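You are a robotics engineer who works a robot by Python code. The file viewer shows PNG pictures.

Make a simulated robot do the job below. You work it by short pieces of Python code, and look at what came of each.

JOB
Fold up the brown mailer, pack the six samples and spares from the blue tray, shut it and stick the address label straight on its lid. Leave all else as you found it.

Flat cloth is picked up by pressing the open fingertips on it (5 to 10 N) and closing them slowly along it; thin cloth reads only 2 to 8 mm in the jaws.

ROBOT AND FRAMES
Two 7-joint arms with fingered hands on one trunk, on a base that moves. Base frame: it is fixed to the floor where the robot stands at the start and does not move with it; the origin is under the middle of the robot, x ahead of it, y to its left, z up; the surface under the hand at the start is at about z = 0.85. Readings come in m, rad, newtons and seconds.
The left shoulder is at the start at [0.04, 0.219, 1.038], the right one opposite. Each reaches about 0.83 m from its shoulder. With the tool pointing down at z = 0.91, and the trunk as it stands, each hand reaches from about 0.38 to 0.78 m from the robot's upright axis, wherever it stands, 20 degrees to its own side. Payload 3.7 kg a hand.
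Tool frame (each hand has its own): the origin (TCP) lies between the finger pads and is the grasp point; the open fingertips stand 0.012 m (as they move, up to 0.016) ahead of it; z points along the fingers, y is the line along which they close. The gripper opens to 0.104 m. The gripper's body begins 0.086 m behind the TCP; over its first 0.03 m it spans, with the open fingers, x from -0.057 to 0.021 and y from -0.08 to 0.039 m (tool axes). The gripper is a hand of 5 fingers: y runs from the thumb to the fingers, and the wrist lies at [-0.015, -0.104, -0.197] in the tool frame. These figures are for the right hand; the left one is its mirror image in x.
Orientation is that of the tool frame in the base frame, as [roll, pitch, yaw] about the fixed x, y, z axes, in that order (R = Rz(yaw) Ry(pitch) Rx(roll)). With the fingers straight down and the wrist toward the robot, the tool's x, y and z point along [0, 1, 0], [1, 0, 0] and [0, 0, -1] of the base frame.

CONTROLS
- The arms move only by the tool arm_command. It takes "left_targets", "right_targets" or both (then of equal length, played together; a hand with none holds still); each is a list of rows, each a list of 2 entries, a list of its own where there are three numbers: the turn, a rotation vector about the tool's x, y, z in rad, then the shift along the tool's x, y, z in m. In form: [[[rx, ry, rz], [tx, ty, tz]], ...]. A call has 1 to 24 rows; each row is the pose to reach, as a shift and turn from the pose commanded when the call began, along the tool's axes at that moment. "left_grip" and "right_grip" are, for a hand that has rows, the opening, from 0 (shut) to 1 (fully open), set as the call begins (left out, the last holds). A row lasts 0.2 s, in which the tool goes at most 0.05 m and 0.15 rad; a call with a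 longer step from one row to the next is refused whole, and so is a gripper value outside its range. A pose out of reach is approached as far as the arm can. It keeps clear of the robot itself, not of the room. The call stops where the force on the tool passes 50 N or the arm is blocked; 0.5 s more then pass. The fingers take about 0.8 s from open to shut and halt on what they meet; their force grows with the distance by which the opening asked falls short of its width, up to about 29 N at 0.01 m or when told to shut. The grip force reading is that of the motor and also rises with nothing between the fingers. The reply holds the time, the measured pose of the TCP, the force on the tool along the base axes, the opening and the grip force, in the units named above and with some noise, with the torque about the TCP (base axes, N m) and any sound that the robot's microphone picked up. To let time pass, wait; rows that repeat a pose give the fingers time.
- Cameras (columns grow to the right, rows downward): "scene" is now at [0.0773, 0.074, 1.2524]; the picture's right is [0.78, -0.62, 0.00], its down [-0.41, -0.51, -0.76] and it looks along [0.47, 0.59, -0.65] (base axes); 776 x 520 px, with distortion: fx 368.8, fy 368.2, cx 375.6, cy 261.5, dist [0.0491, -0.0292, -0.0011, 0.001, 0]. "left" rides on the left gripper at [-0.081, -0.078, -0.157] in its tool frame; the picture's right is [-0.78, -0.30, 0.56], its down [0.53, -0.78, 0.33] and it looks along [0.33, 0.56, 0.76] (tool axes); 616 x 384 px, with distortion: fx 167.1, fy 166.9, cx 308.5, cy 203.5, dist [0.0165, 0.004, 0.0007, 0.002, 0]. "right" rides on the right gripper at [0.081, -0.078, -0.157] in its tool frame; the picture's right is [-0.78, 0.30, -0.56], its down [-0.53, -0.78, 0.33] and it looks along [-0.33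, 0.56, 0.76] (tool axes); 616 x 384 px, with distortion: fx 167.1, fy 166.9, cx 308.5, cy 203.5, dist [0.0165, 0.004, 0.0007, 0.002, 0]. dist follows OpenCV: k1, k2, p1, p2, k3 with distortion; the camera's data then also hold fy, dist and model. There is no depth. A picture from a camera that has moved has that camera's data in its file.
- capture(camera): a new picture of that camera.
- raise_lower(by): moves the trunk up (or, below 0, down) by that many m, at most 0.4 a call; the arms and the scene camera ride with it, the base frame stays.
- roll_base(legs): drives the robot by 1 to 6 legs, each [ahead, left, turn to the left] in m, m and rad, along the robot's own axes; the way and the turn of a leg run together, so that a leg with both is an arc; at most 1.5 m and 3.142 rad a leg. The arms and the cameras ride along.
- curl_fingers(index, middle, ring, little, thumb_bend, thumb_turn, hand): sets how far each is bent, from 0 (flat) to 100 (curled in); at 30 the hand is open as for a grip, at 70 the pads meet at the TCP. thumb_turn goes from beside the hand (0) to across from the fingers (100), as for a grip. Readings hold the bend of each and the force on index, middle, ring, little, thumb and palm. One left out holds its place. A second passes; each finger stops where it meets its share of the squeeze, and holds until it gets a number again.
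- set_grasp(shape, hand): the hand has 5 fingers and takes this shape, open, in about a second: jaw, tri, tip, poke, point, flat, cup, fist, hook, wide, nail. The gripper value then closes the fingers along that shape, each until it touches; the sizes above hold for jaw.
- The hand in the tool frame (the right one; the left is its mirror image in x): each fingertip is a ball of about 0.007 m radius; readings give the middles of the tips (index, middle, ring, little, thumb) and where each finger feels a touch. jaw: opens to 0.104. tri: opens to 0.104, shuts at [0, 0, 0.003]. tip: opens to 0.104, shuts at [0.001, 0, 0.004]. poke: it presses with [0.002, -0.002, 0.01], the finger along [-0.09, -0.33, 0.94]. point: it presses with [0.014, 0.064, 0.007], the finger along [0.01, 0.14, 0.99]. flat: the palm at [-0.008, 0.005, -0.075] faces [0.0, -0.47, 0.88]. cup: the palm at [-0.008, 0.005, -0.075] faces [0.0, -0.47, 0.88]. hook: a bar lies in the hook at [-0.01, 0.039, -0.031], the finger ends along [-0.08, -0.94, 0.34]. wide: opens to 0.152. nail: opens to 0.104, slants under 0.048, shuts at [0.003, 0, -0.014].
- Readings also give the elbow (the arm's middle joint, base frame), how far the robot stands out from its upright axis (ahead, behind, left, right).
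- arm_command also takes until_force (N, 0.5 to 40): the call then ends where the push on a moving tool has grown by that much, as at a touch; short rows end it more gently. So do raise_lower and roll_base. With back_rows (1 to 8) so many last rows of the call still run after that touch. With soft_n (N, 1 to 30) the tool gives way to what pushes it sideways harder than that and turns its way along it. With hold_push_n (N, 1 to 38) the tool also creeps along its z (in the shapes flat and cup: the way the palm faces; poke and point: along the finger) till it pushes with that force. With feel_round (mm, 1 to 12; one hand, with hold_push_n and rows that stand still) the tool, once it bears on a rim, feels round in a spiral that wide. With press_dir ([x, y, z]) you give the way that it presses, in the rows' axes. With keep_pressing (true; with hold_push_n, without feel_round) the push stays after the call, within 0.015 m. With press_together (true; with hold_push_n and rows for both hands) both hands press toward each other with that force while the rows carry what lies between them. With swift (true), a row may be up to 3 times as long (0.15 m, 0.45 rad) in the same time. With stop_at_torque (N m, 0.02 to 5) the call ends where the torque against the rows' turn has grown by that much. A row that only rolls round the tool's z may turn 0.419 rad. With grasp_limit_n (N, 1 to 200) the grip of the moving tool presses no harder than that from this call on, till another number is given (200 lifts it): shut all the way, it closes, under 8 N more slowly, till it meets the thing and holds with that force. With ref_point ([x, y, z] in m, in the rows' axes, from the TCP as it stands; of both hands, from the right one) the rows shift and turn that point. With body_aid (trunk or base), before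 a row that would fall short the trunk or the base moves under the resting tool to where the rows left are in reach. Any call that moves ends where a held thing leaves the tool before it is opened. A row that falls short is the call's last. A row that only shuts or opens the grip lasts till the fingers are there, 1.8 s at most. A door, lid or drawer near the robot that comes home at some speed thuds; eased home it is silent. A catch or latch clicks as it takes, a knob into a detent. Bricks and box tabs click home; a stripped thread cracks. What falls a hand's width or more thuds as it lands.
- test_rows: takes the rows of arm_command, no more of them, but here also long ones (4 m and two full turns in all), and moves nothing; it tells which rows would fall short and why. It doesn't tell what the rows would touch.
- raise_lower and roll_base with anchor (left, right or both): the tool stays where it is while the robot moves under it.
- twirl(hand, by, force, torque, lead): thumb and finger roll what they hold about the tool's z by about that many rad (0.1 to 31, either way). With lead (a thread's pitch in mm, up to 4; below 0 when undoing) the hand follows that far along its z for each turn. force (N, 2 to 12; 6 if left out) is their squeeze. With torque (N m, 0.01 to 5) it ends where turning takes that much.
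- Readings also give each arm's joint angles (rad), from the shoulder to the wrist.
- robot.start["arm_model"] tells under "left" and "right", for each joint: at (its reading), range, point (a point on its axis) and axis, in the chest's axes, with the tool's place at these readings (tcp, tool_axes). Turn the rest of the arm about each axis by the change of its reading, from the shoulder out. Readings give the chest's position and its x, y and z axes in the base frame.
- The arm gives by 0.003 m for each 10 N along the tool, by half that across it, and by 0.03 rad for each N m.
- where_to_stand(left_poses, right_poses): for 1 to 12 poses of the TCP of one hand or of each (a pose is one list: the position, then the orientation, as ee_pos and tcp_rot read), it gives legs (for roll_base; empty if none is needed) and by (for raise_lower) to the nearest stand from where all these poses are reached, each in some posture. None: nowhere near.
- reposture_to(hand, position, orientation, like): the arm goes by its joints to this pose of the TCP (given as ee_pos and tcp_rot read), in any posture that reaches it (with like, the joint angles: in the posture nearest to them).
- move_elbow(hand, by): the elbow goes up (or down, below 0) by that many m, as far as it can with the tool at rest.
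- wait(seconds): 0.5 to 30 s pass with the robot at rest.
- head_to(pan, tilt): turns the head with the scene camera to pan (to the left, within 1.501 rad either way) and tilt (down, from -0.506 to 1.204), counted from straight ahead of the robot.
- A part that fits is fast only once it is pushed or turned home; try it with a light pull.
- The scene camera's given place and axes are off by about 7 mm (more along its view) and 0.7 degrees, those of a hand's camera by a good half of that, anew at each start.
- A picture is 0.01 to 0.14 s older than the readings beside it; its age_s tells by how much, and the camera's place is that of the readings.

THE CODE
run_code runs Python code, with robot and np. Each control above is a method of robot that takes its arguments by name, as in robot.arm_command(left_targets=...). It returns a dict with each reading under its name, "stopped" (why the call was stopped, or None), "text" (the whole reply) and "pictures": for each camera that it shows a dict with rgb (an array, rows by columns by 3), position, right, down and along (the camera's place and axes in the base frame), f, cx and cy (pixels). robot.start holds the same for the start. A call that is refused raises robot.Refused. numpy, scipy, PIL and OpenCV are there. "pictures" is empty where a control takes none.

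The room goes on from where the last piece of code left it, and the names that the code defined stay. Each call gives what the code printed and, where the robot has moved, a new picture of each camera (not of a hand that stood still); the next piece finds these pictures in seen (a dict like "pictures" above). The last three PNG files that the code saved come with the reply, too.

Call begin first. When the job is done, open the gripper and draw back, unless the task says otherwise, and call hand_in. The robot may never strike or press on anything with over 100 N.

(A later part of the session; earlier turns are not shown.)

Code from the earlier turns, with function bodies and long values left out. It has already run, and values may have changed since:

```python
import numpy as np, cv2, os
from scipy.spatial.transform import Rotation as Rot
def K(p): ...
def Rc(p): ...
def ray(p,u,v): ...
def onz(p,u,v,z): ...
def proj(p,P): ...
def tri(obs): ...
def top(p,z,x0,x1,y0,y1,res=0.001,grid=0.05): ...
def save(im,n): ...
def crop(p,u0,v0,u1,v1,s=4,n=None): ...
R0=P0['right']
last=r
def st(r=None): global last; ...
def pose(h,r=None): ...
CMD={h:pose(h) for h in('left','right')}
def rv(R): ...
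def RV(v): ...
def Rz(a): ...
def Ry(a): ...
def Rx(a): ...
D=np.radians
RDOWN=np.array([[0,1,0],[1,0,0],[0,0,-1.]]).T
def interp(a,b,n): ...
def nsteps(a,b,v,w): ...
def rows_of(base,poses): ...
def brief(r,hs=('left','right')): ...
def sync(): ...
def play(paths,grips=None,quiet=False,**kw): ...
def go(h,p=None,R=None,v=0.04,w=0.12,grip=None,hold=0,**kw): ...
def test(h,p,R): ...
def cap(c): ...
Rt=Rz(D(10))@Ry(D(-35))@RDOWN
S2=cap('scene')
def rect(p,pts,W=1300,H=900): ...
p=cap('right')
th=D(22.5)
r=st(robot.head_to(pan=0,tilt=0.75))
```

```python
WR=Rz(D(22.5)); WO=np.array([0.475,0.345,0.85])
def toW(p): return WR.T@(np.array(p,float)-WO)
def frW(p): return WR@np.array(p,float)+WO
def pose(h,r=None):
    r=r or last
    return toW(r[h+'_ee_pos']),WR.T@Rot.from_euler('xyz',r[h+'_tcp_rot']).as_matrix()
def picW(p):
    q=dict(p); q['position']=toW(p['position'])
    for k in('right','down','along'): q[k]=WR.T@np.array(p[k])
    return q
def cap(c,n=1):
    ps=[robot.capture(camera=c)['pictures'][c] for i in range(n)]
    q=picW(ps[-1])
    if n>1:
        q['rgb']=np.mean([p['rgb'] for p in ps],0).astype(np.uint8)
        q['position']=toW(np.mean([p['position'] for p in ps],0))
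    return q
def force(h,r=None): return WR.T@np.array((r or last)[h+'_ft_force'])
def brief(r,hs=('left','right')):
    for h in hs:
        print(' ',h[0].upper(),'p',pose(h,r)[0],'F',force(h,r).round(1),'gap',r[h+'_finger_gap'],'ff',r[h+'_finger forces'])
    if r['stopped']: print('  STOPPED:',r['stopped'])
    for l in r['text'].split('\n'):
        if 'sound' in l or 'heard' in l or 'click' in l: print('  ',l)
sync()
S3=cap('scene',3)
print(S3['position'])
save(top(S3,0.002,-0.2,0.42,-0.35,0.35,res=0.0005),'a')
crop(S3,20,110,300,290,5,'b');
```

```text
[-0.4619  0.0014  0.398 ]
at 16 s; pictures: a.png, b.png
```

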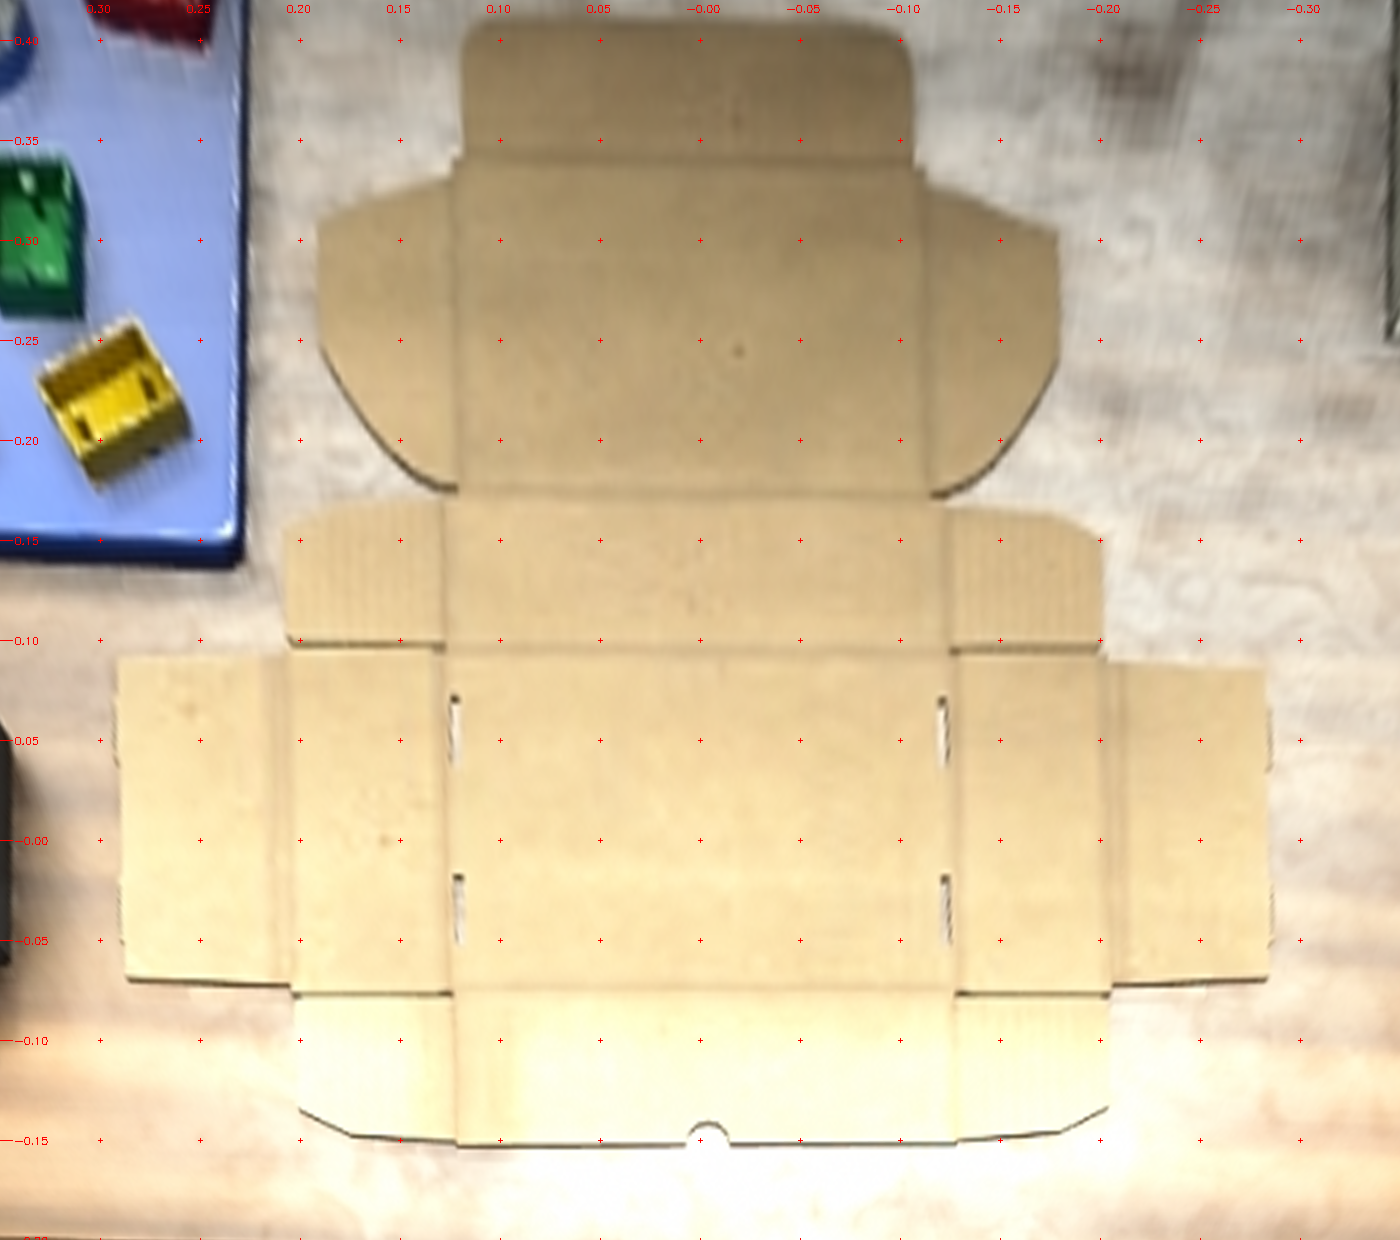

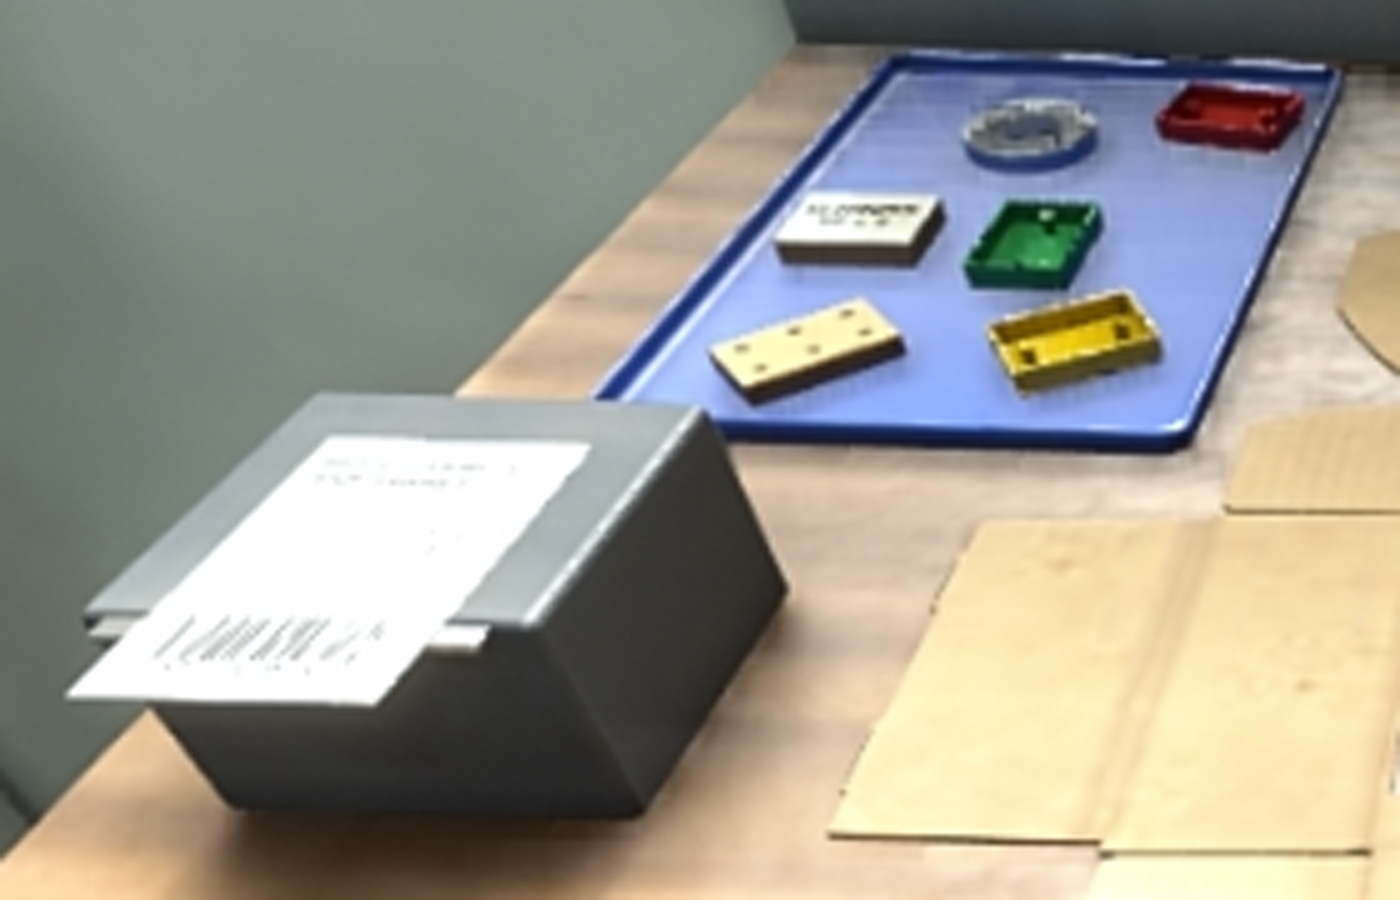

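```python
def tipsW(h,r=None):
    r=r or last; p,R=pose(h,r); return p+np.array(r[h+'_fingertips'])@R.T
Rs=Rz(D(80))@RDOWN
print(test('right',[-0.12,-0.05,0.2],Rs))
r=go('right',[-0.12,-0.05,0.2],Rs)
r=st(robot.head_to(pan=-0.1,tilt=0.5))
ims=[]
for s,g in [('jaw',1),('nail',0.4),('nail',0),('poke',None),('point',None),('flat',None)]:
    r=st(robot.set_grasp(shape=s,hand='right'))
    if g is not None and g<1: r=go('right',grip=g,hold=1,quiet=True)
    p=cap('scene'); im=p['rgb'].copy()
    uv=proj(p,tipsW('right'))
    print(s,g,r['right_bend'],r['right_fingertips'])
    c=proj(p,pose('right')[0])[0].astype(int)
    u0,v0=c[0]-110,c[1]-170
    z=cv2.resize(im[v0:v0+210,u0:u0+230],None,fx=2.5,fy=2.5,interpolation=cv2.INTER_CUBIC)
    for u,v in uv: cv2.circle(z,(int((u-u0+.5)*2.5),int((v-v0+.5)*2.5)),2,(255,0,0),-1)
    ims.append(z)
save(np.vstack([np.hstack(ims[:3]),np.hstack(ims[3:])]),'a')
```

```text
right hand would fall short: row 1 (row 1: joint 7 at its end (1 is at the shoulder); short by 0.073 m and 0.401 rad; another posture of the arm reaches the last pose; with body_aid the robot looks for a place from which the rows are in reach)
right fingertips at the last pose, as now bent (base frame): [[0.364, 0.308, 1.046], [0.381, 0.313, 1.045], [0.397, 0.316, 1.049], [0.412, 0.318, 1.068], [0.396, 0.195, 1.047]]
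  !! off right [-0.0095 -0.0675  0.0194] [-0.0038 -0.0082  0.3888]
head pan, tilt: [-0.002, 0.749]
  R p [-0.1295 -0.1175  0.2194] F [-0.1  0.  -0.4] gap 0.1037 ff [0.0, 0.1, 0.1, 0.0, 0.1, 0.0]
jaw 1 [30.0, 30.0, 30.0, 30.0, 30.0, 97.0] [[0.0064, 0.0587, 0.002], [-0.0108, 0.0592, 0.0036], [-0.0283, 0.0588, 0.0001], [-0.0438, 0.0565, -0.0196], [0.0003, -0.0588, 0.0015]]
nail 0.4 [64.0, 93.0, 95.0, 96.0, 42.0, 100.0] [[0.001, 0.028, -0.0146], [-0.0086, -0.0029, -0.0479], [-0.025, -0.0073, -0.0554], [-0.0368, -0.0079, -0.0622], [0.0011, -0.0294, -0.0153]]
nail 0 [77.0, 94.0, 96.0, 97.0, 50.0, 100.0] [[0.0039, 0.0032, -0.0138], [-0.0091, -0.0041, -0.0488], [-0.0253, -0.0071, -0.0567], [-0.0356, -0.0081, -0.0623], [0.0022, -0.0071, -0.0148]]
poke None [70.0, 92.0, 92.0, 92.0, 100.0, 90.0] [[0.0022, 0.0024, 0.003], [-0.0087, -0.0031, -0.0452], [-0.0253, -0.0071, -0.0511], [-0.0378, -0.0084, -0.0564], [0.0128, -0.0008, -0.0378]]
point None [27.0, 96.0, 96.0, 96.0, 100.0, 59.0] [[0.0137, 0.0653, -0.0003], [-0.01, -0.0087, -0.0515], [-0.0243, -0.0109, -0.0566], [-0.0367, -0.0107, -0.0607], [0.0184, 0.032, -0.0261]]
flat None [3.0, 2.0, 5.0, 14.0, 33.0, 16.0] [[0.0122, 0.0931, -0.022], [-0.0113, 0.1021, -0.0143], [-0.0314, 0.0931, -0.0189], [-0.0574, 0.0673, -0.028], [0.0419, 0.0561, -0.0468]]
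at 33 s; pictures: scene, right, a.png
```

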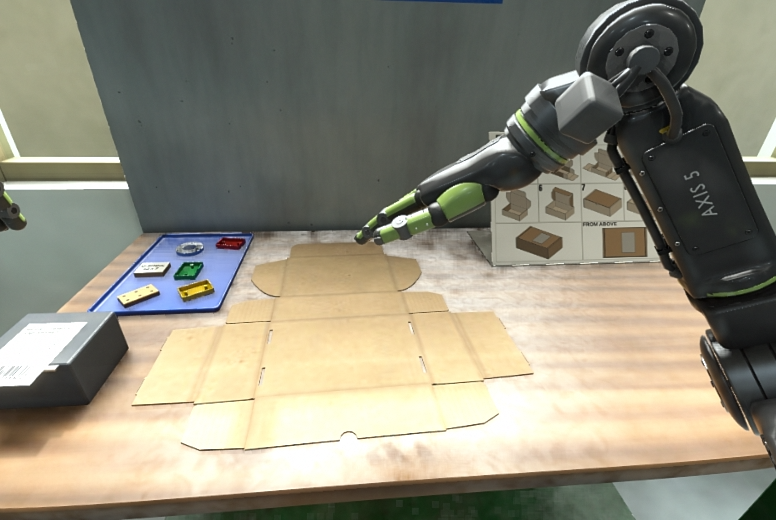

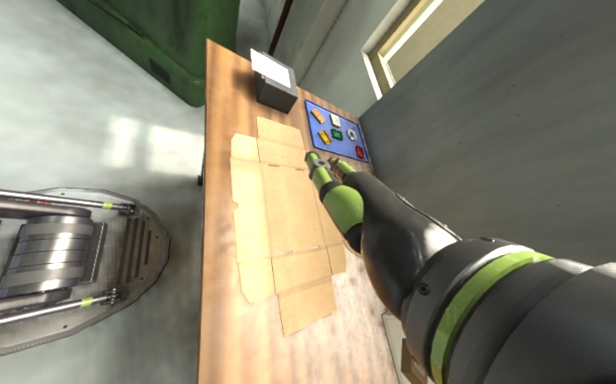

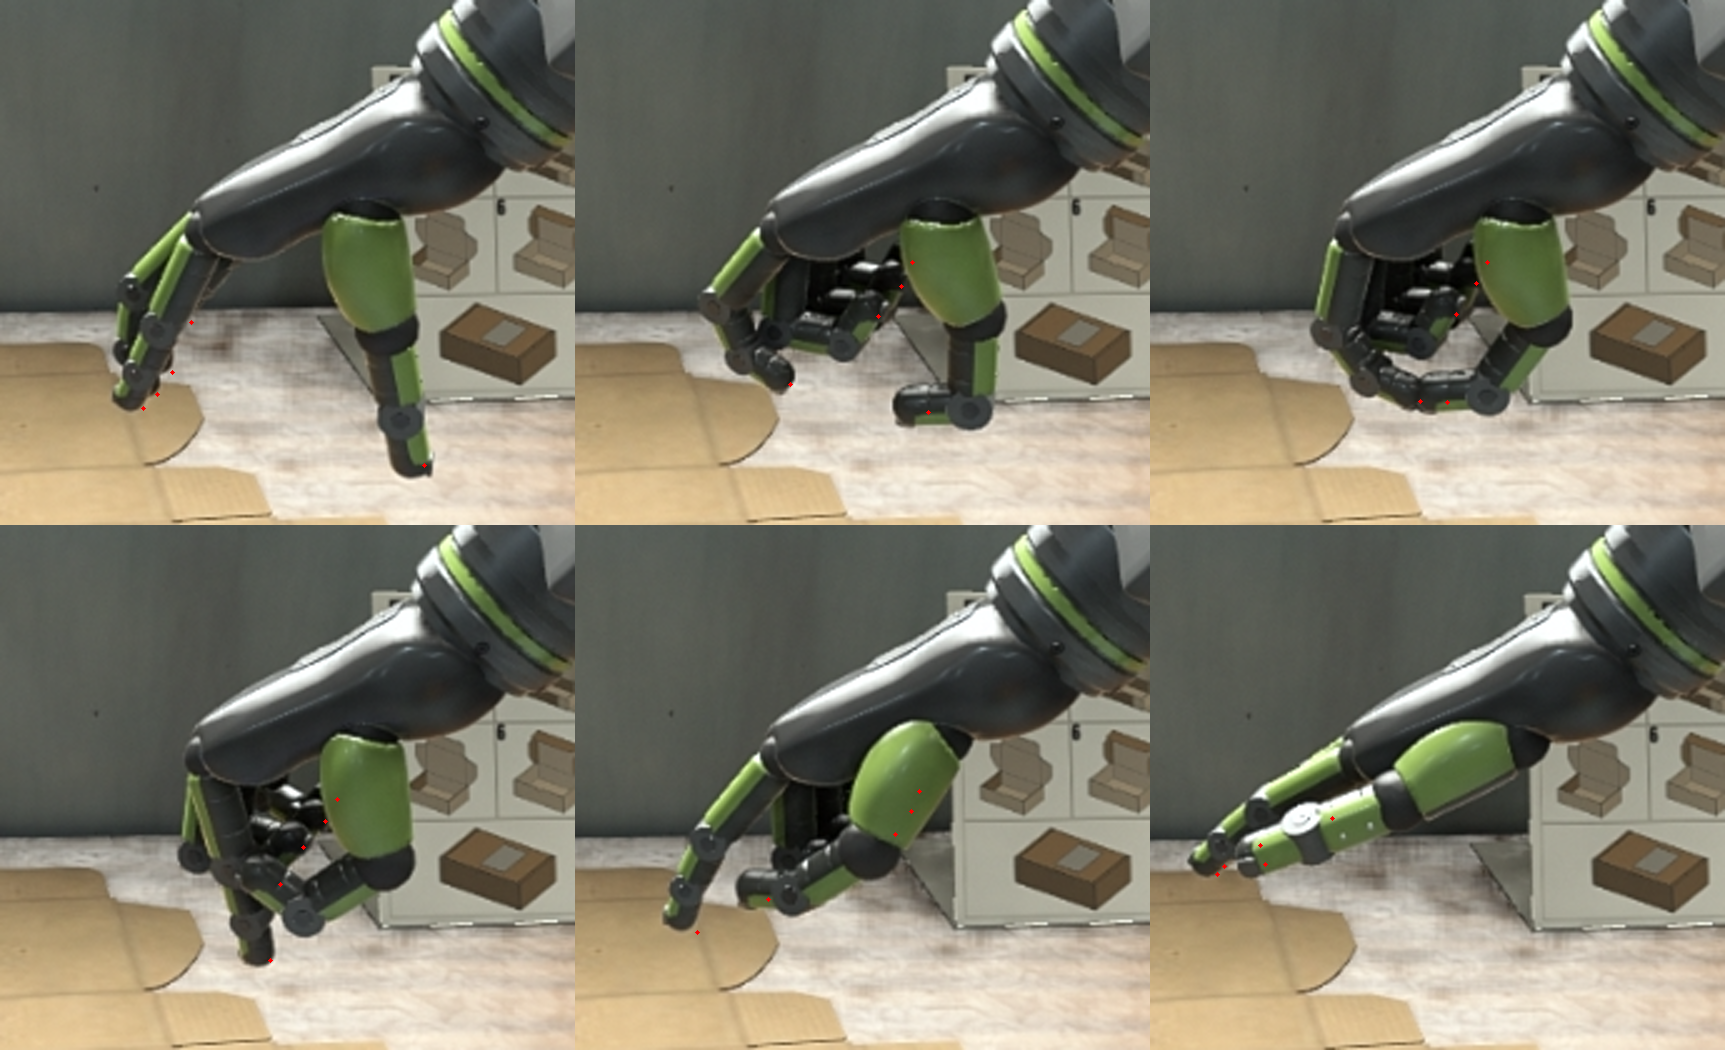

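```python
AM=robot.start['arm_model']
from scipy.optimize import least_squares
def fk(h,q):
    m=AM[h]; R=np.eye(3); t=np.zeros(3); pts=[]; axs=[]
    for i in range(7):
        a=np.array(m['axis'][i]); a=a/np.linalg.norm(a); c=np.array(m['point'][i])
        pts.append(R@c+t); axs.append(R@a)
        Ri=RV(a*(q[i]-m['at'][i])); t=t+R@(c-Ri@c); R=R@Ri
    return R@np.array(m['tcp'])+t,R@np.array(m['tool_axes']).T,np.array(pts),np.array(axs)
def chest(r=None):
    r=r or last; return toW(r['chest position']),WR.T@np.array(r['chest axes']).T
def fkW(h,q,ch=None):
    c,C=ch or chest(); p,R,pts,ax=fk(h,q); return c+C@p,C@R,pts@C.T+c,ax@C.T
for h in('left','right'):
    f=fkW(h,last[h+'_joint angles']); print(h,last[h+'_joint angles'],f[0],pose(h)[0],rv(f[1].T@pose(h)[1]))
print(chest())
def ik(h,p,R,q0,ch=None,it=60,center=0.02):
    lo,hi=np.array(AM[h]['range']).T; q=np.array(q0,float); mid=(lo+hi)/2
    for i in range(it):
        P,Q,pts,ax=fkW(h,q,ch); e=np.r_[p-P,0.3*rv(R@Q.T)]
        J=np.vstack([np.cross(ax,P-pts).T,0.3*ax.T])
        Jp=J.T@np.linalg.inv(J@J.T+1e-4*np.eye(6))
        g=-((q-mid)/((hi-lo)/2))**5
        dq=Jp@e+(np.eye(7)-Jp@J)@g*center*(10 if i<it-8 else 0)
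        dq*=min(1,0.3/max(1e-9,np.abs(dq).max())); q=np.clip(q+dq,lo,hi)
    return q,np.linalg.norm(e),np.minimum(q-lo,hi-q).min()
def sols(h,p,R,ch=None,n=14,seed=0):
    rng=np.random.default_rng(seed); lo,hi=np.array(AM[h]['range']).T; out=[]
    for i in range(n):
        q,e,m=ik(h,np.array(p,float),R,lo+(hi-lo)*(0.15+0.7*rng.random(7)),ch)
        if e<2e-3 and not any(np.abs(q-o[0]).max()<0.5 for o in out): out.append((q,m,fkW(h,q,ch)[2][3]))
    return sorted(out,key=lambda o:-o[1])
c,C=chest(); ch2=(c+[0,0,0.15],C)
for h,s in(('right',1),('left',-1)):
  for yaw in (0,90):
    print(h,yaw)
    for q,m,e in sols(h,[0,-0.12*s,0.05],Rz(D(yaw*s))@RDOWN,ch2): print('   ',q.round(2),round(m,2),e.round(2))
```

```text
left [0.002, 2.321, 0.475, 1.827, 2.096, -1.162, 0.56] [-0.1531  0.3001  0.2697] [-0.1533  0.3022  0.2683] [ 0.0014 -0.0027  0.0005]
right [1.518, 0.559, -0.637, 1.724, -1.564, 1.834, -3.011] [-0.1296 -0.1193  0.2185] [-0.128  -0.1161  0.2194] [ 0.004  -0.0012 -0.0022]
(array([-0.5705,  0.0023,  0.1833]), array([[ 1.    , -0.0018,  0.001 ],
       [ 0.0018,  1.    ,  0.0007],
       [-0.001 , -0.0006,  1.    ]]))
right 0
    [ 0.99  0.51 -1.03  1.66  0.56 -1.42  0.92] 0.58 [-0.29 -0.36  0.19]
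    [ 1.44  0.59 -1.67  1.65 -2.31  1.15 -1.88] 0.55 [-0.26 -0.38  0.3 ]
    [ 0.63  0.07 -0.35  1.66  0.06 -1.61  0.35] 0.39 [-0.33 -0.23  0.09]
right 90
    [ 1.46  0.5  -1.67  1.02 -0.96  1.11  1.9 ] 0.89 [-0.24 -0.35  0.3 ]
    [ 1.16  0.43 -1.01  1.02 -1.5   1.39  2.  ] 0.61 [-0.26 -0.34  0.23]
    [ 1.13  0.41 -0.93  1.02  1.57 -1.43 -1.14] 0.57 [-0.26 -0.33  0.22]
    [ 1.68 -0.4   2.17  1.02  1.72  1.52  0.94] 0.0 [-0.23 -0.11  0.36]
left 0
    [ 0.99  0.5  -1.04  1.65  0.56 -1.42  0.92] 0.59 [-0.29  0.36  0.19]
    [ 1.44  0.59 -1.67  1.65 -2.31  1.15 -1.88] 0.55 [-0.26  0.38  0.3 ]
    [ 0.63  0.07 -0.35  1.65  0.06 -1.61  0.36] 0.4 [-0.33  0.24  0.09]
left 90
    [ 1.46  0.49 -1.67  1.01 -0.95  1.11  1.89] 0.89 [-0.24  0.35  0.3 ]
    [ 1.16  0.43 -1.01  1.01 -1.5   1.39  2.  ] 0.61 [-0.26  0.34  0.23]
    [ 1.13  0.41 -0.92  1.01  1.57 -1.43 -1.14] 0.57 [-0.26  0.33  0.22]
    [ 1.68 -0.4   2.17  1.01  1.73  1.52  0.94] 0.0 [-0.23  0.11  0.35]
at 33 s; pictures: none, as the robot has not moved
```

```python
def eul(R): return Rot.from_matrix(WR@R).as_euler('xyz').tolist()
QA=np.array([1.0,0.55,-1.05,1.6,0.7,-1.42,0.6])
def repost(h,p,R,like=None):
    q,e,m=ik(h,np.array(p,float),R,QA if like is None else like)
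    print('like',q.round(2),e,m)
    r=st(robot.reposture_to(hand=h,position=frW(p).tolist(),orientation=eul(R),like=q.tolist()))
    CMD[h]=(np.array(p,float),R); brief(r,[h]); print(r[h+'_joint angles']); return r
_play=play
def play(paths,grips=None,quiet=False,check=True,**kw):
    if check:
        n=len(next(iter(paths.values()))); idx=sorted(set(np.linspace(0,n-1,min(n,24)).round().astype(int)))
        t=robot.test_rows(**{h+'_targets':rows_of(CMD[h],[ps[i] for i in idx]) for h,ps in paths.items()})['text']
        if 'fall short' in t: raise RuntimeError(t)
    return _play(paths,grips,quiet,**kw)
r=st(robot.set_grasp(shape='jaw',hand='right'))
r=st(robot.raise_lower(by=0.15)); sync(); brief(r)
r=repost('right',[-0.10,-0.25,0.36],Rz(D(20))@RDOWN)
r=repost('left',[-0.10,0.25,0.36],Rz(D(-20))@RDOWN)
r=st(robot.head_to(pan=0,tilt=0.8))
```

```text
L p [-0.153   0.3022  0.4179] F [-0.3  0.7  0.2] gap 0.1037 ff [0.1, 0.1, 0.0, 0.0, 0.0, 0.1]
  R p [-0.1299 -0.1163  0.3683] F [0.8 1.3 0.4] gap 0.0967 ff [0.0, 0.0, 0.0, 0.0, 0.1, 0.0]
like [ 1.95  1.04 -1.3   1.8   1.62 -1.52  0.46] 1.6625715080634853e-16 0.48700787543716184
  R p [-0.099  -0.2499  0.3609] F [-0.5  0.4 -0.3] gap 0.0967 ff [0.0, 0.0, 0.0, 0.0, 0.0, 0.0]
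[1.892, 1.033, -1.232, 1.801, 1.593, -1.55, 0.461]
like [ 1.93  1.04 -1.29  1.81  1.61 -1.51  0.46] 1.2863866786499048e-16 0.4932084239168828
  L p [-0.0991  0.2504  0.3595] F [-0.3  0.2 -0.4] gap 0.1037 ff [0.1, 0.0, 0.1, 0.0, 0.0, 0.0]
[1.888, 1.025, -1.229, 1.805, 1.588, -1.545, 0.466]
at 49 s; pictures: scene, right, left
```

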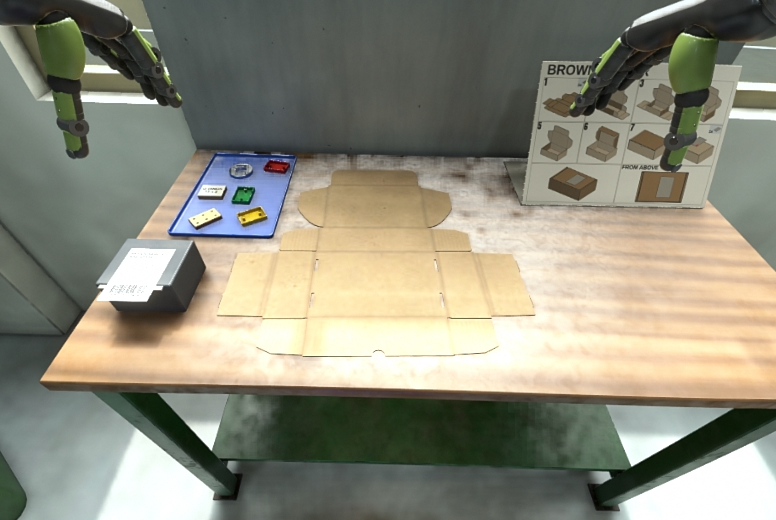

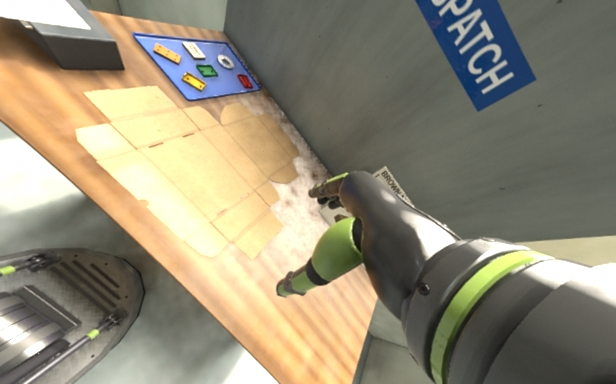

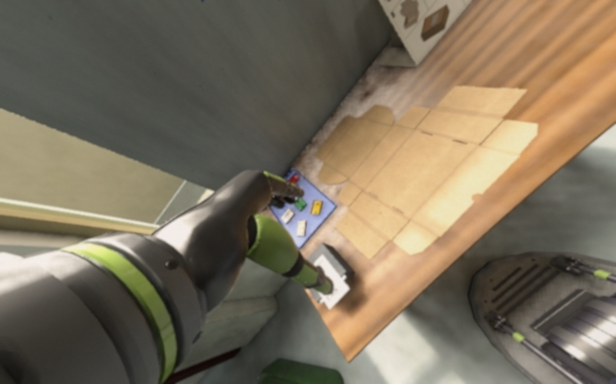

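```python
def shape(h,s): return st(robot.set_grasp(shape=s,hand=h))
def tipT(h,i=0): return np.array(last[h+'_fingertips'][i])
def got(h,P,R=None,i=0,off=None,**kw):
    R=CMD[h][1] if R is None else R
    off=tipT(h,i) if off is None else off
    return go(h,np.array(P,float)-R@off,R,**kw)
def touch(h,d,f=2.0,v=0.003,**kw):
    return go(h,CMD[h][0]+np.array(d,float),v=v,until_force=f,**kw)
CAL=[]
shape('right','poke'); shape('left','poke')
for h,s,pts in (('right',-1,[(-0.14,-0.27),(-0.11,-0.08),(0.13,-0.08)]),('left',1,[(-0.14,0.26),(-0.11,0.08),(0.13,0.08)])):
    R=Rz(D(-30*s))@RDOWN
    for x,y in pts:
        got(h,[x,y,0.04],R,quiet=True)
        r=touch(h,[0,0,-0.05],2.0,quiet=True)
        r=st(robot.wait(seconds=0.5))
        print(h,tipsW(h)[0],force(h).round(1),r[h+'_finger forces'])
        CAL.append((h,tipsW(h),cap('scene'),cap(h),pose(h)))
        go(h,CMD[h][0]+[0,0,0.04],quiet=True)
    got(h,[-0.1,0.3*s,0.25],R)
print(r['text'])
```

```text
right [-0.1401 -0.2712  0.0083] [ 0.4 -0.4  0.4] [0.1, 0.0, 0.0, 0.0, 0.0, 0.0]
right [-0.1112 -0.0785  0.0111] [-0.2  0.7  0.1] [0.4, 0.0, 0.0, 0.0, 0.0, 0.0]
right [ 0.1306 -0.0785  0.0103] [-0.7 -0.1  1.3] [1.3, 0.0, 0.1, 0.1, 0.1, 0.0]
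  R p [-0.1001 -0.3025  0.2553] F [ 0.1 -0.1 -0.9] gap 0.0 ff [0.1, 0.1, 0.0, 0.0, 0.0, 0.0]
left [-0.1402  0.2595  0.0071] [-0.5  0.1  0.2] [1.0, 0.0, 0.1, 0.0, 0.0, 0.1]
left [-0.1098  0.0805  0.0101] [ 0.2 -0.6  0.5] [0.5, 0.1, 0.0, 0.0, 0.0, 0.0]
left [0.1314 0.0802 0.0099] [ 0.7 -0.8  1.5] [1.5, 0.1, 0.0, 0.0, 0.0, 0.1]
  L p [-0.1007  0.3014  0.2556] F [-0.5  0.6 -0.3] gap 0.0003 ff [0.0, 0.1, 0.0, 0.1, 0.0, 0.0]
t: 95.0
left_ee_pos: [0.5661, 0.471, 0.8639]
left_tcp_rot: [3.138, 0.001, 1.445]
left_ft_force: [1.0, -0.5, 1.5]
left_mean force: [0.03, -0.08, 1.32]
left_wrist_torque: [0.0, -0.03, 0.0]
left_finger_gap: 0.0003
left_gripper_force: 0.0
left_shape: poke
left_bend: [71.0, 93.0, 95.0, 96.0, 100.0, 100.0]
left_finger forces: [1.5, 0.1, 0.0, 0.0, 0.0, 0.1]
left_fingertips: [[-0.0016, -0.0002, 0.004], [0.0091, -0.0039, -0.0476], [0.0259, -0.0072, -0.0552], [0.0374, -0.0093, -0.0618], [-0.0064, -0.0034, -0.0411]]
left_touch: [[-0.0059, 0.0037, 0.0114], -, -, -, -]
left_joint angles: [1.286, 0.159, -1.316, 0.604, 1.323, -0.808, -0.129]
left_elbow: [0.1697, 0.495, 1.1005]
right_ee_pos: [0.4987, 0.0264, 1.1031]
right_tcp_rot: [3.139, -0.001, 2.486]
right_ft_force: [-0.2, -0.8, 0.5]
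right_mean force: [0.01, -0.11, 0.07]
right_wrist_torque: [0.04, -0.04, -0.02]
right_finger_gap: 0.0
right_gripper_force: 0.0
right_shape: poke
right_bend: [71.0, 93.0, 95.0, 96.0, 100.0, 100.0]
right_finger forces: [0.1, 0.0, 0.0, 0.0, 0.0, 0.0]
right_fingertips: [[0.0032, 0.001, 0.0029], [-0.0095, -0.0037, -0.0473], [-0.0249, -0.0071, -0.0555], [-0.0363, -0.008, -0.0622], [0.0058, -0.0031, -0.041]]
right_joint angles: [1.546, 1.262, -1.147, 1.878, 1.616, -1.311, 0.112]
right_elbow: [0.2889, -0.2875, 1.1922]
trunk travel left (down, up): [-0.424, 0.048]
robot x, y, heading: [-0.0578, 0.1257, 0.391]
stands out: [0.755, 0.326, 0.32, 0.588]
chest position: [-0.0497, 0.128, 1.1864]
chest axes: [[0.9232, 0.3844, -0.0027], [-0.3844, 0.9232, 0.0015], [0.0031, -0.0003, 1.0]]
head pan, tilt: [0.0, 0.799]
at 99 s; pictures: scene, right, left
```

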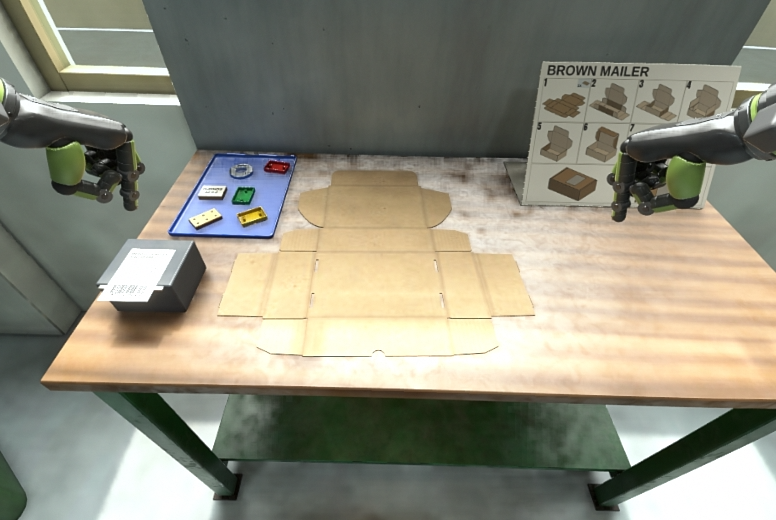

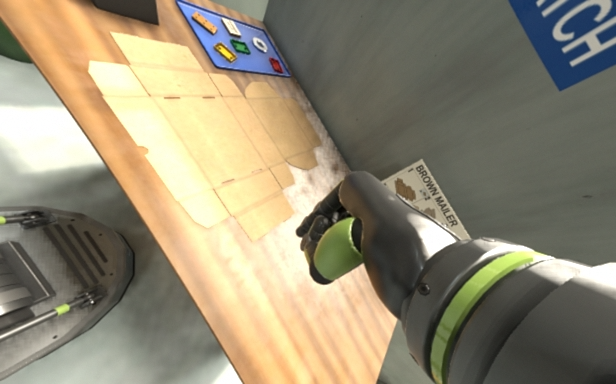

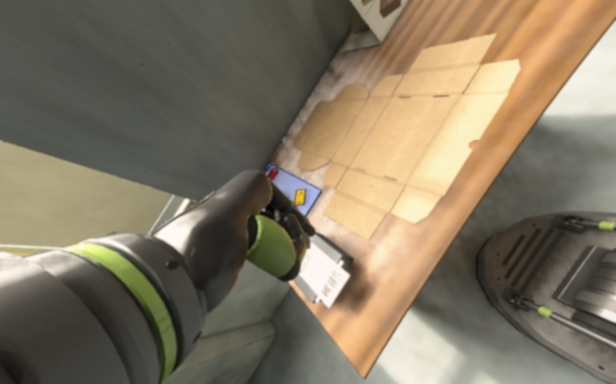

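```python
def zoom(p,c,w=30,s=8,pts=None):
    u0,v0=int(c[0])-w,int(c[1])-w
    im=cv2.copyMakeBorder(p['rgb'],200,200,200,200,0)
    z=cv2.resize(im[v0+200:v0+200+2*w,u0+200:u0+200+2*w],None,fx=s,fy=s,interpolation=cv2.INTER_CUBIC)
    if pts is not None:
        for u,v in pts: cv2.circle(z,(int((u-u0+.5)*s),int((v-v0+.5)*s)),3,(255,0,0),-1)
    return z,(u0,v0)
ims=[];ORG=[]
for h,t,s,hc,ps in CAL:
    uv=proj(s,t[:1]); z,o=zoom(s,uv[0],25,10,uv); ims.append(z); ORG.append(o)
save(np.vstack([np.hstack(ims[:3]),np.hstack(ims[3:])]),'a')
save(np.vstack([np.hstack([CAL[i][3]['rgb'] for i in (0,1,2)]),np.hstack([CAL[i][3]['rgb'] for i in (3,4,5)])]),'b')
```

```text
at 99 s; pictures: a.png, b.png
```

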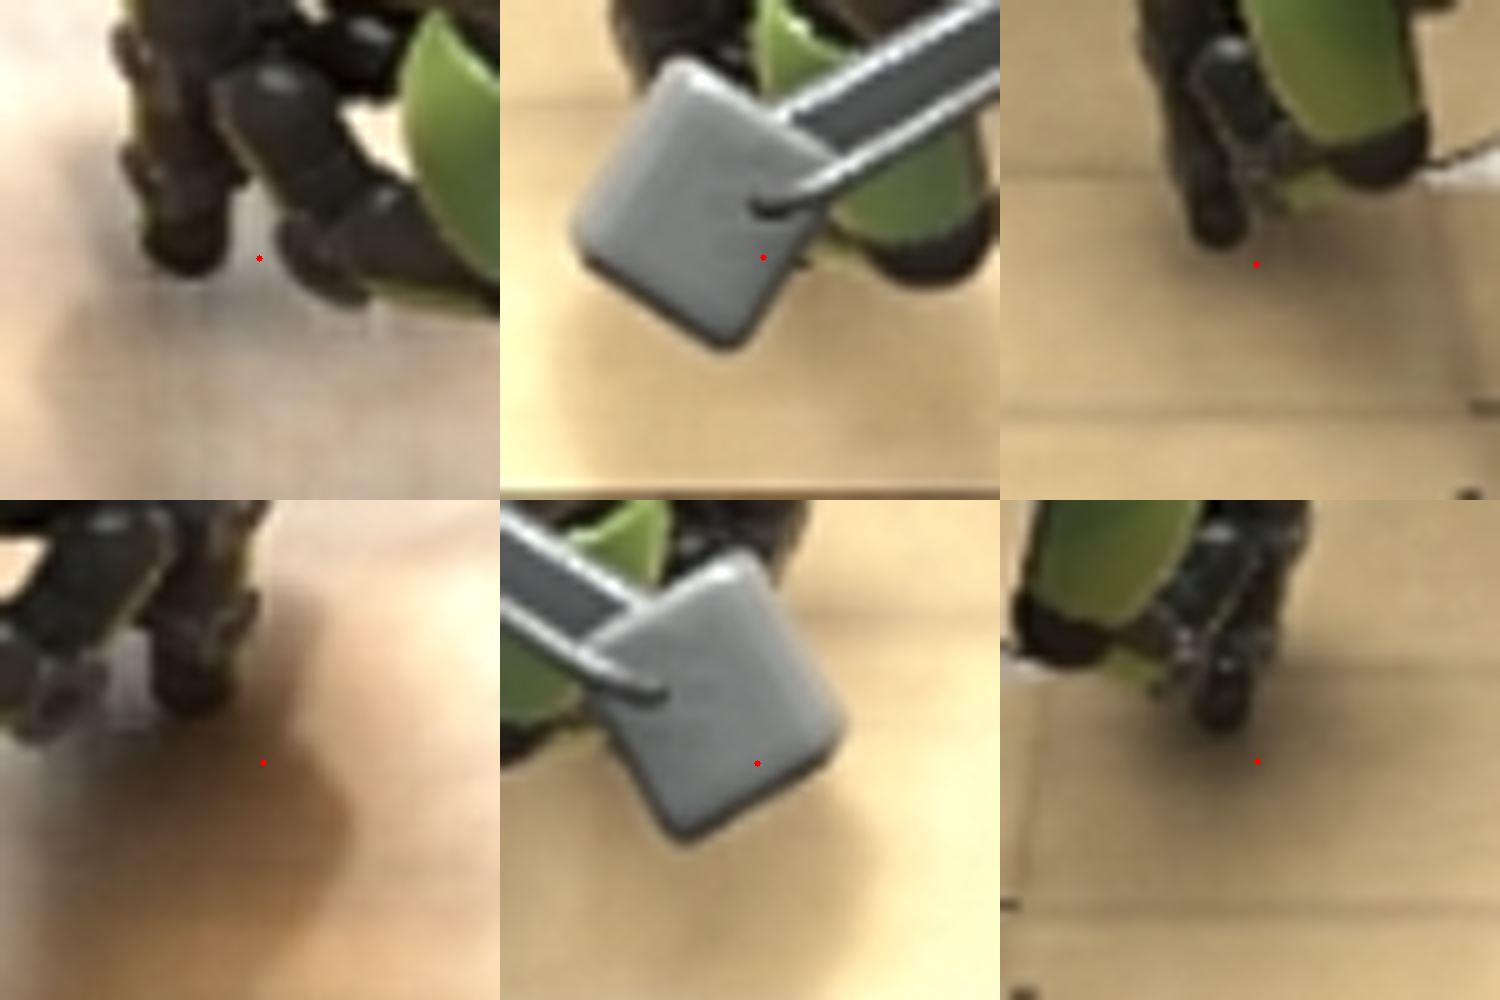

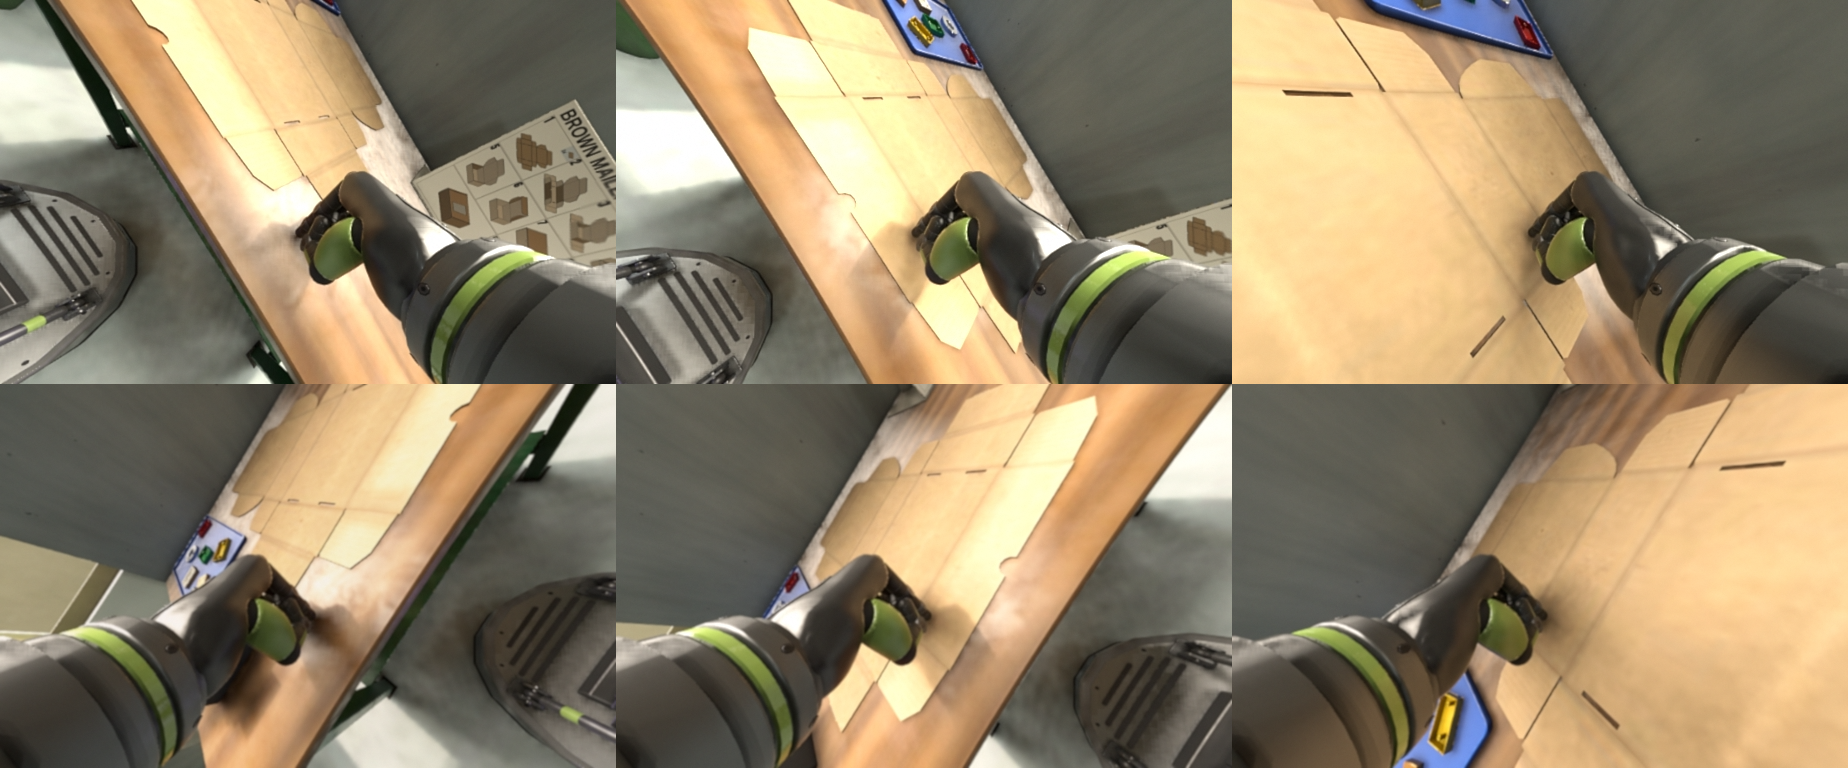

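```python
def patch(p,c,w,res=0.0005,z=0.002):
    n=int(round(w/res)); k=np.arange(n,-n-1,-1)*res
    X,Y=np.meshgrid(c[0]+k,c[1]+k,indexing='ij')
    uv=proj(p,np.stack([X.ravel(),Y.ravel(),np.full(X.size,z)],1)).astype(np.float32)
    H,W=p['rgb'].shape[:2]
    ok=(uv[:,0]>0).all() and (uv[:,0]<W).all() and (uv[:,1]>0).all() and (uv[:,1]<H).all()
    im=cv2.remap(p['rgb'],uv[:,0].reshape(X.shape),uv[:,1].reshape(X.shape),cv2.INTER_CUBIC)
    return im,ok
def feat(im):
    g=im.astype(np.float32); g=0.5*(g[...,0]+g[...,1])
    return cv2.GaussianBlur(g,(0,0),2.5)-cv2.GaussianBlur(g,(0,0),9)
FE=[(0.055,0.122),(-0.035,0.121),(0.055,-0.121),(-0.035,-0.122),(-0.145,-0.004),(0.096,0.135),(0.095,-0.133),(-0.077,0.133),(-0.077,-0.136),(-0.075,0.205),(-0.075,-0.205),(0.175,0.125),(0.173,-0.12)]
S4=cap('scene',3); VIEWS=[('scene',S3),('scene',S4),('left',cap('left',2)),('right',cap('right',2))]+[(c[0],c[3]) for c in CAL]
OBS=[]
for j,f in enumerate(FE):
    T,_=patch(S3,f,0.024); Tf=feat(T)[8:-8,8:-8]
    for vi,(cn,p) in enumerate(VIEWS):
        I,ok=patch(p,f,0.044)
        if not ok: continue
        m=cv2.matchTemplate(feat(I)[8:-8,8:-8],Tf,cv2.TM_CCOEFF_NORMED); _,sc,_,loc=cv2.minMaxLoc(m)
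        d=-(np.array([loc[1],loc[0]])-40)*0.0005
        if sc>0.62: OBS.append((vi,j,proj(p,[f[0]+d[0],f[1]+d[1],0.002])[0],sc,d))
for vi in range(len(VIEWS)): print(vi,VIEWS[vi][0],[(o[1],(o[4]*1000).round(0).tolist()) for o in OBS if o[0]==vi])
```

```text
0 scene [(0, [0.0, 0.0]), (1, [0.0, 0.0]), (2, [0.0, 0.0]), (3, [0.0, 0.0]), (4, [0.0, 0.0]), (5, [0.0, 0.0]), (6, [0.0, 0.0]), (7, [0.0, 0.0]), (8, [0.0, 0.0]), (9, [0.0, 0.0]), (10, [0.0, 0.0]), (11, [0.0, 0.0]), (12, [0.0, 0.0])]
1 scene [(0, [-2.0, 2.0]), (1, [-1.0, 2.0]), (2, [-0.0, 2.0]), (3, [0.0, 2.0]), (4, [0.0, 2.0]), (5, [-3.0, 2.0]), (6, [-1.0, 2.0]), (7, [-0.0, 2.0]), (8, [0.0, 2.0]), (9, [-0.0, 0.0]), (10, [1.0, 3.0]), (11, [-4.0, 0.0]), (12, [-2.0, 3.0])]
2 left [(1, [-13.0, -9.0]), (3, [-9.0, 1.0]), (4, [-7.0, -4.0]), (5, [-16.0, -9.0]), (6, [-10.0, 1.0]), (7, [-8.0, -7.0]), (8, [-4.0, 1.0]), (9, [-10.0, -10.0]), (11, [-19.0, -9.0]), (12, [-14.0, 1.0])]
3 right [(3, [-11.0, -0.0]), (5, [-20.0, -7.0]), (6, [-13.0, 0.0]), (7, [-14.0, -8.0]), (8, [-7.0, -2.0]), (9, [-16.0, -8.0]), (10, [-5.0, -2.0]), (12, [-16.0, 0.0])]
4 right [(3, [-13.0, -2.0]), (6, [-18.0, -2.0]), (8, [-10.0, -5.0]), (10, [-8.0, -4.0])]
5 right [(4, [-9.0, -7.0]), (7, [-16.0, -11.0]), (10, [-8.0, 2.0]), (12, [-17.0, -16.0])]
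6 right [(6, [-12.0, 2.0])]
7 left [(1, [-14.0, -10.0]), (5, [-18.0, -10.0]), (7, [-11.0, -7.0]), (9, [-12.0, -12.0]), (11, [-20.0, -8.0])]
8 left [(2, [-11.0, -1.0]), (3, [-9.0, -2.0]), (4, [-5.0, -6.0]), (6, [-10.0, -2.0]), (8, [-5.0, -2.0]), (9, [-10.0, -14.0]), (12, [-14.0, -4.0])]
9 left [(5, [-16.0, -10.0]), (6, [-8.0, 0.0]), (12, [-13.0, 0.0])]
at 99 s; pictures: none, as the robot has not moved
```

```python
def corr(p,x):
    q=dict(p); R=Rc(p).T; U,_,Vt=np.linalg.svd(R); R=U@Vt
    q['position']=np.array(p['position'])+R@x[:3]; R2=R@RV(x[3:])
    q['right'],q['down'],q['along']=R2.T; return q
TIPO=[(0,(186,238)),(2,(1218-1000,220)),(3,(192,680-500)),(5,(1221-1000,704-500))]
CI={'scene':0,'left':1,'right':2}
def res(x):
    cs=x[:18].reshape(3,6); F=x[18:].reshape(-1,2); out=[]
    V=[corr(p,cs[CI[c]]) for c,p in VIEWS]
    for vi,j,uv,sc,d in OBS:
        if vi==5 and j==12: continue
        out+=list((onz(V[vi],uv[0],uv[1],0.002)[:2]-F[j])/0.001)
    for i,(a,b) in TIPO:
        uv=np.array([ORG[i][0]+a/10-.5,ORG[i][1]+b/10-.5])
        out+=list((proj(corr(CAL[i][2],cs[0]),CAL[i][1][0])[0]-uv)/0.5)
    out+=list(cs[0]/np.array([.005,.005,.008,.01,.01,.01]))+list((cs[1:]/np.array([.003,.003,.004,.006,.006,.006])).ravel())
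    return np.array(out)
sol=least_squares(res,np.r_[np.zeros(18),np.ravel(FE)],loss='soft_l1')
CC=sol.x[:18].reshape(3,6); print(CC); print(np.abs(sol.fun).mean(), sol.fun[-26:-18]); print(sol.x[18:].reshape(-1,2))
_cap=cap
def cap(c,n=1): return corr(_cap(c,n),CC[CI[c]])
save(top(corr(S4,CC[0]),0.003,-0.22,0.42,-0.35,0.35,res=0.0005),'a')
```

```text
[[ 0.0043  0.0026  0.0021 -0.0099  0.0064 -0.0187]
 [ 0.0022 -0.     -0.0044 -0.0019  0.0048 -0.0088]
 [ 0.003   0.0007 -0.0041 -0.0069  0.0029 -0.0026]]
0.5048543329157492 [ 0.7827 -0.7564  0.3953  0.2614 -0.1249  0.5451 -0.6528 -0.0452]
[[ 0.0366  0.1118]
 [-0.0511  0.1095]
 [ 0.0435 -0.1259]
 [-0.0451 -0.1275]
 [-0.1542 -0.0129]
 [ 0.0756  0.1241]
 [ 0.0831 -0.1376]
 [-0.0908  0.122 ]
 [-0.084  -0.1424]
 [-0.0908  0.1913]
 [-0.0805 -0.2113]
 [ 0.1516  0.115 ]
 [ 0.158  -0.124 ]]
at 99 s; pictures: a.png
```

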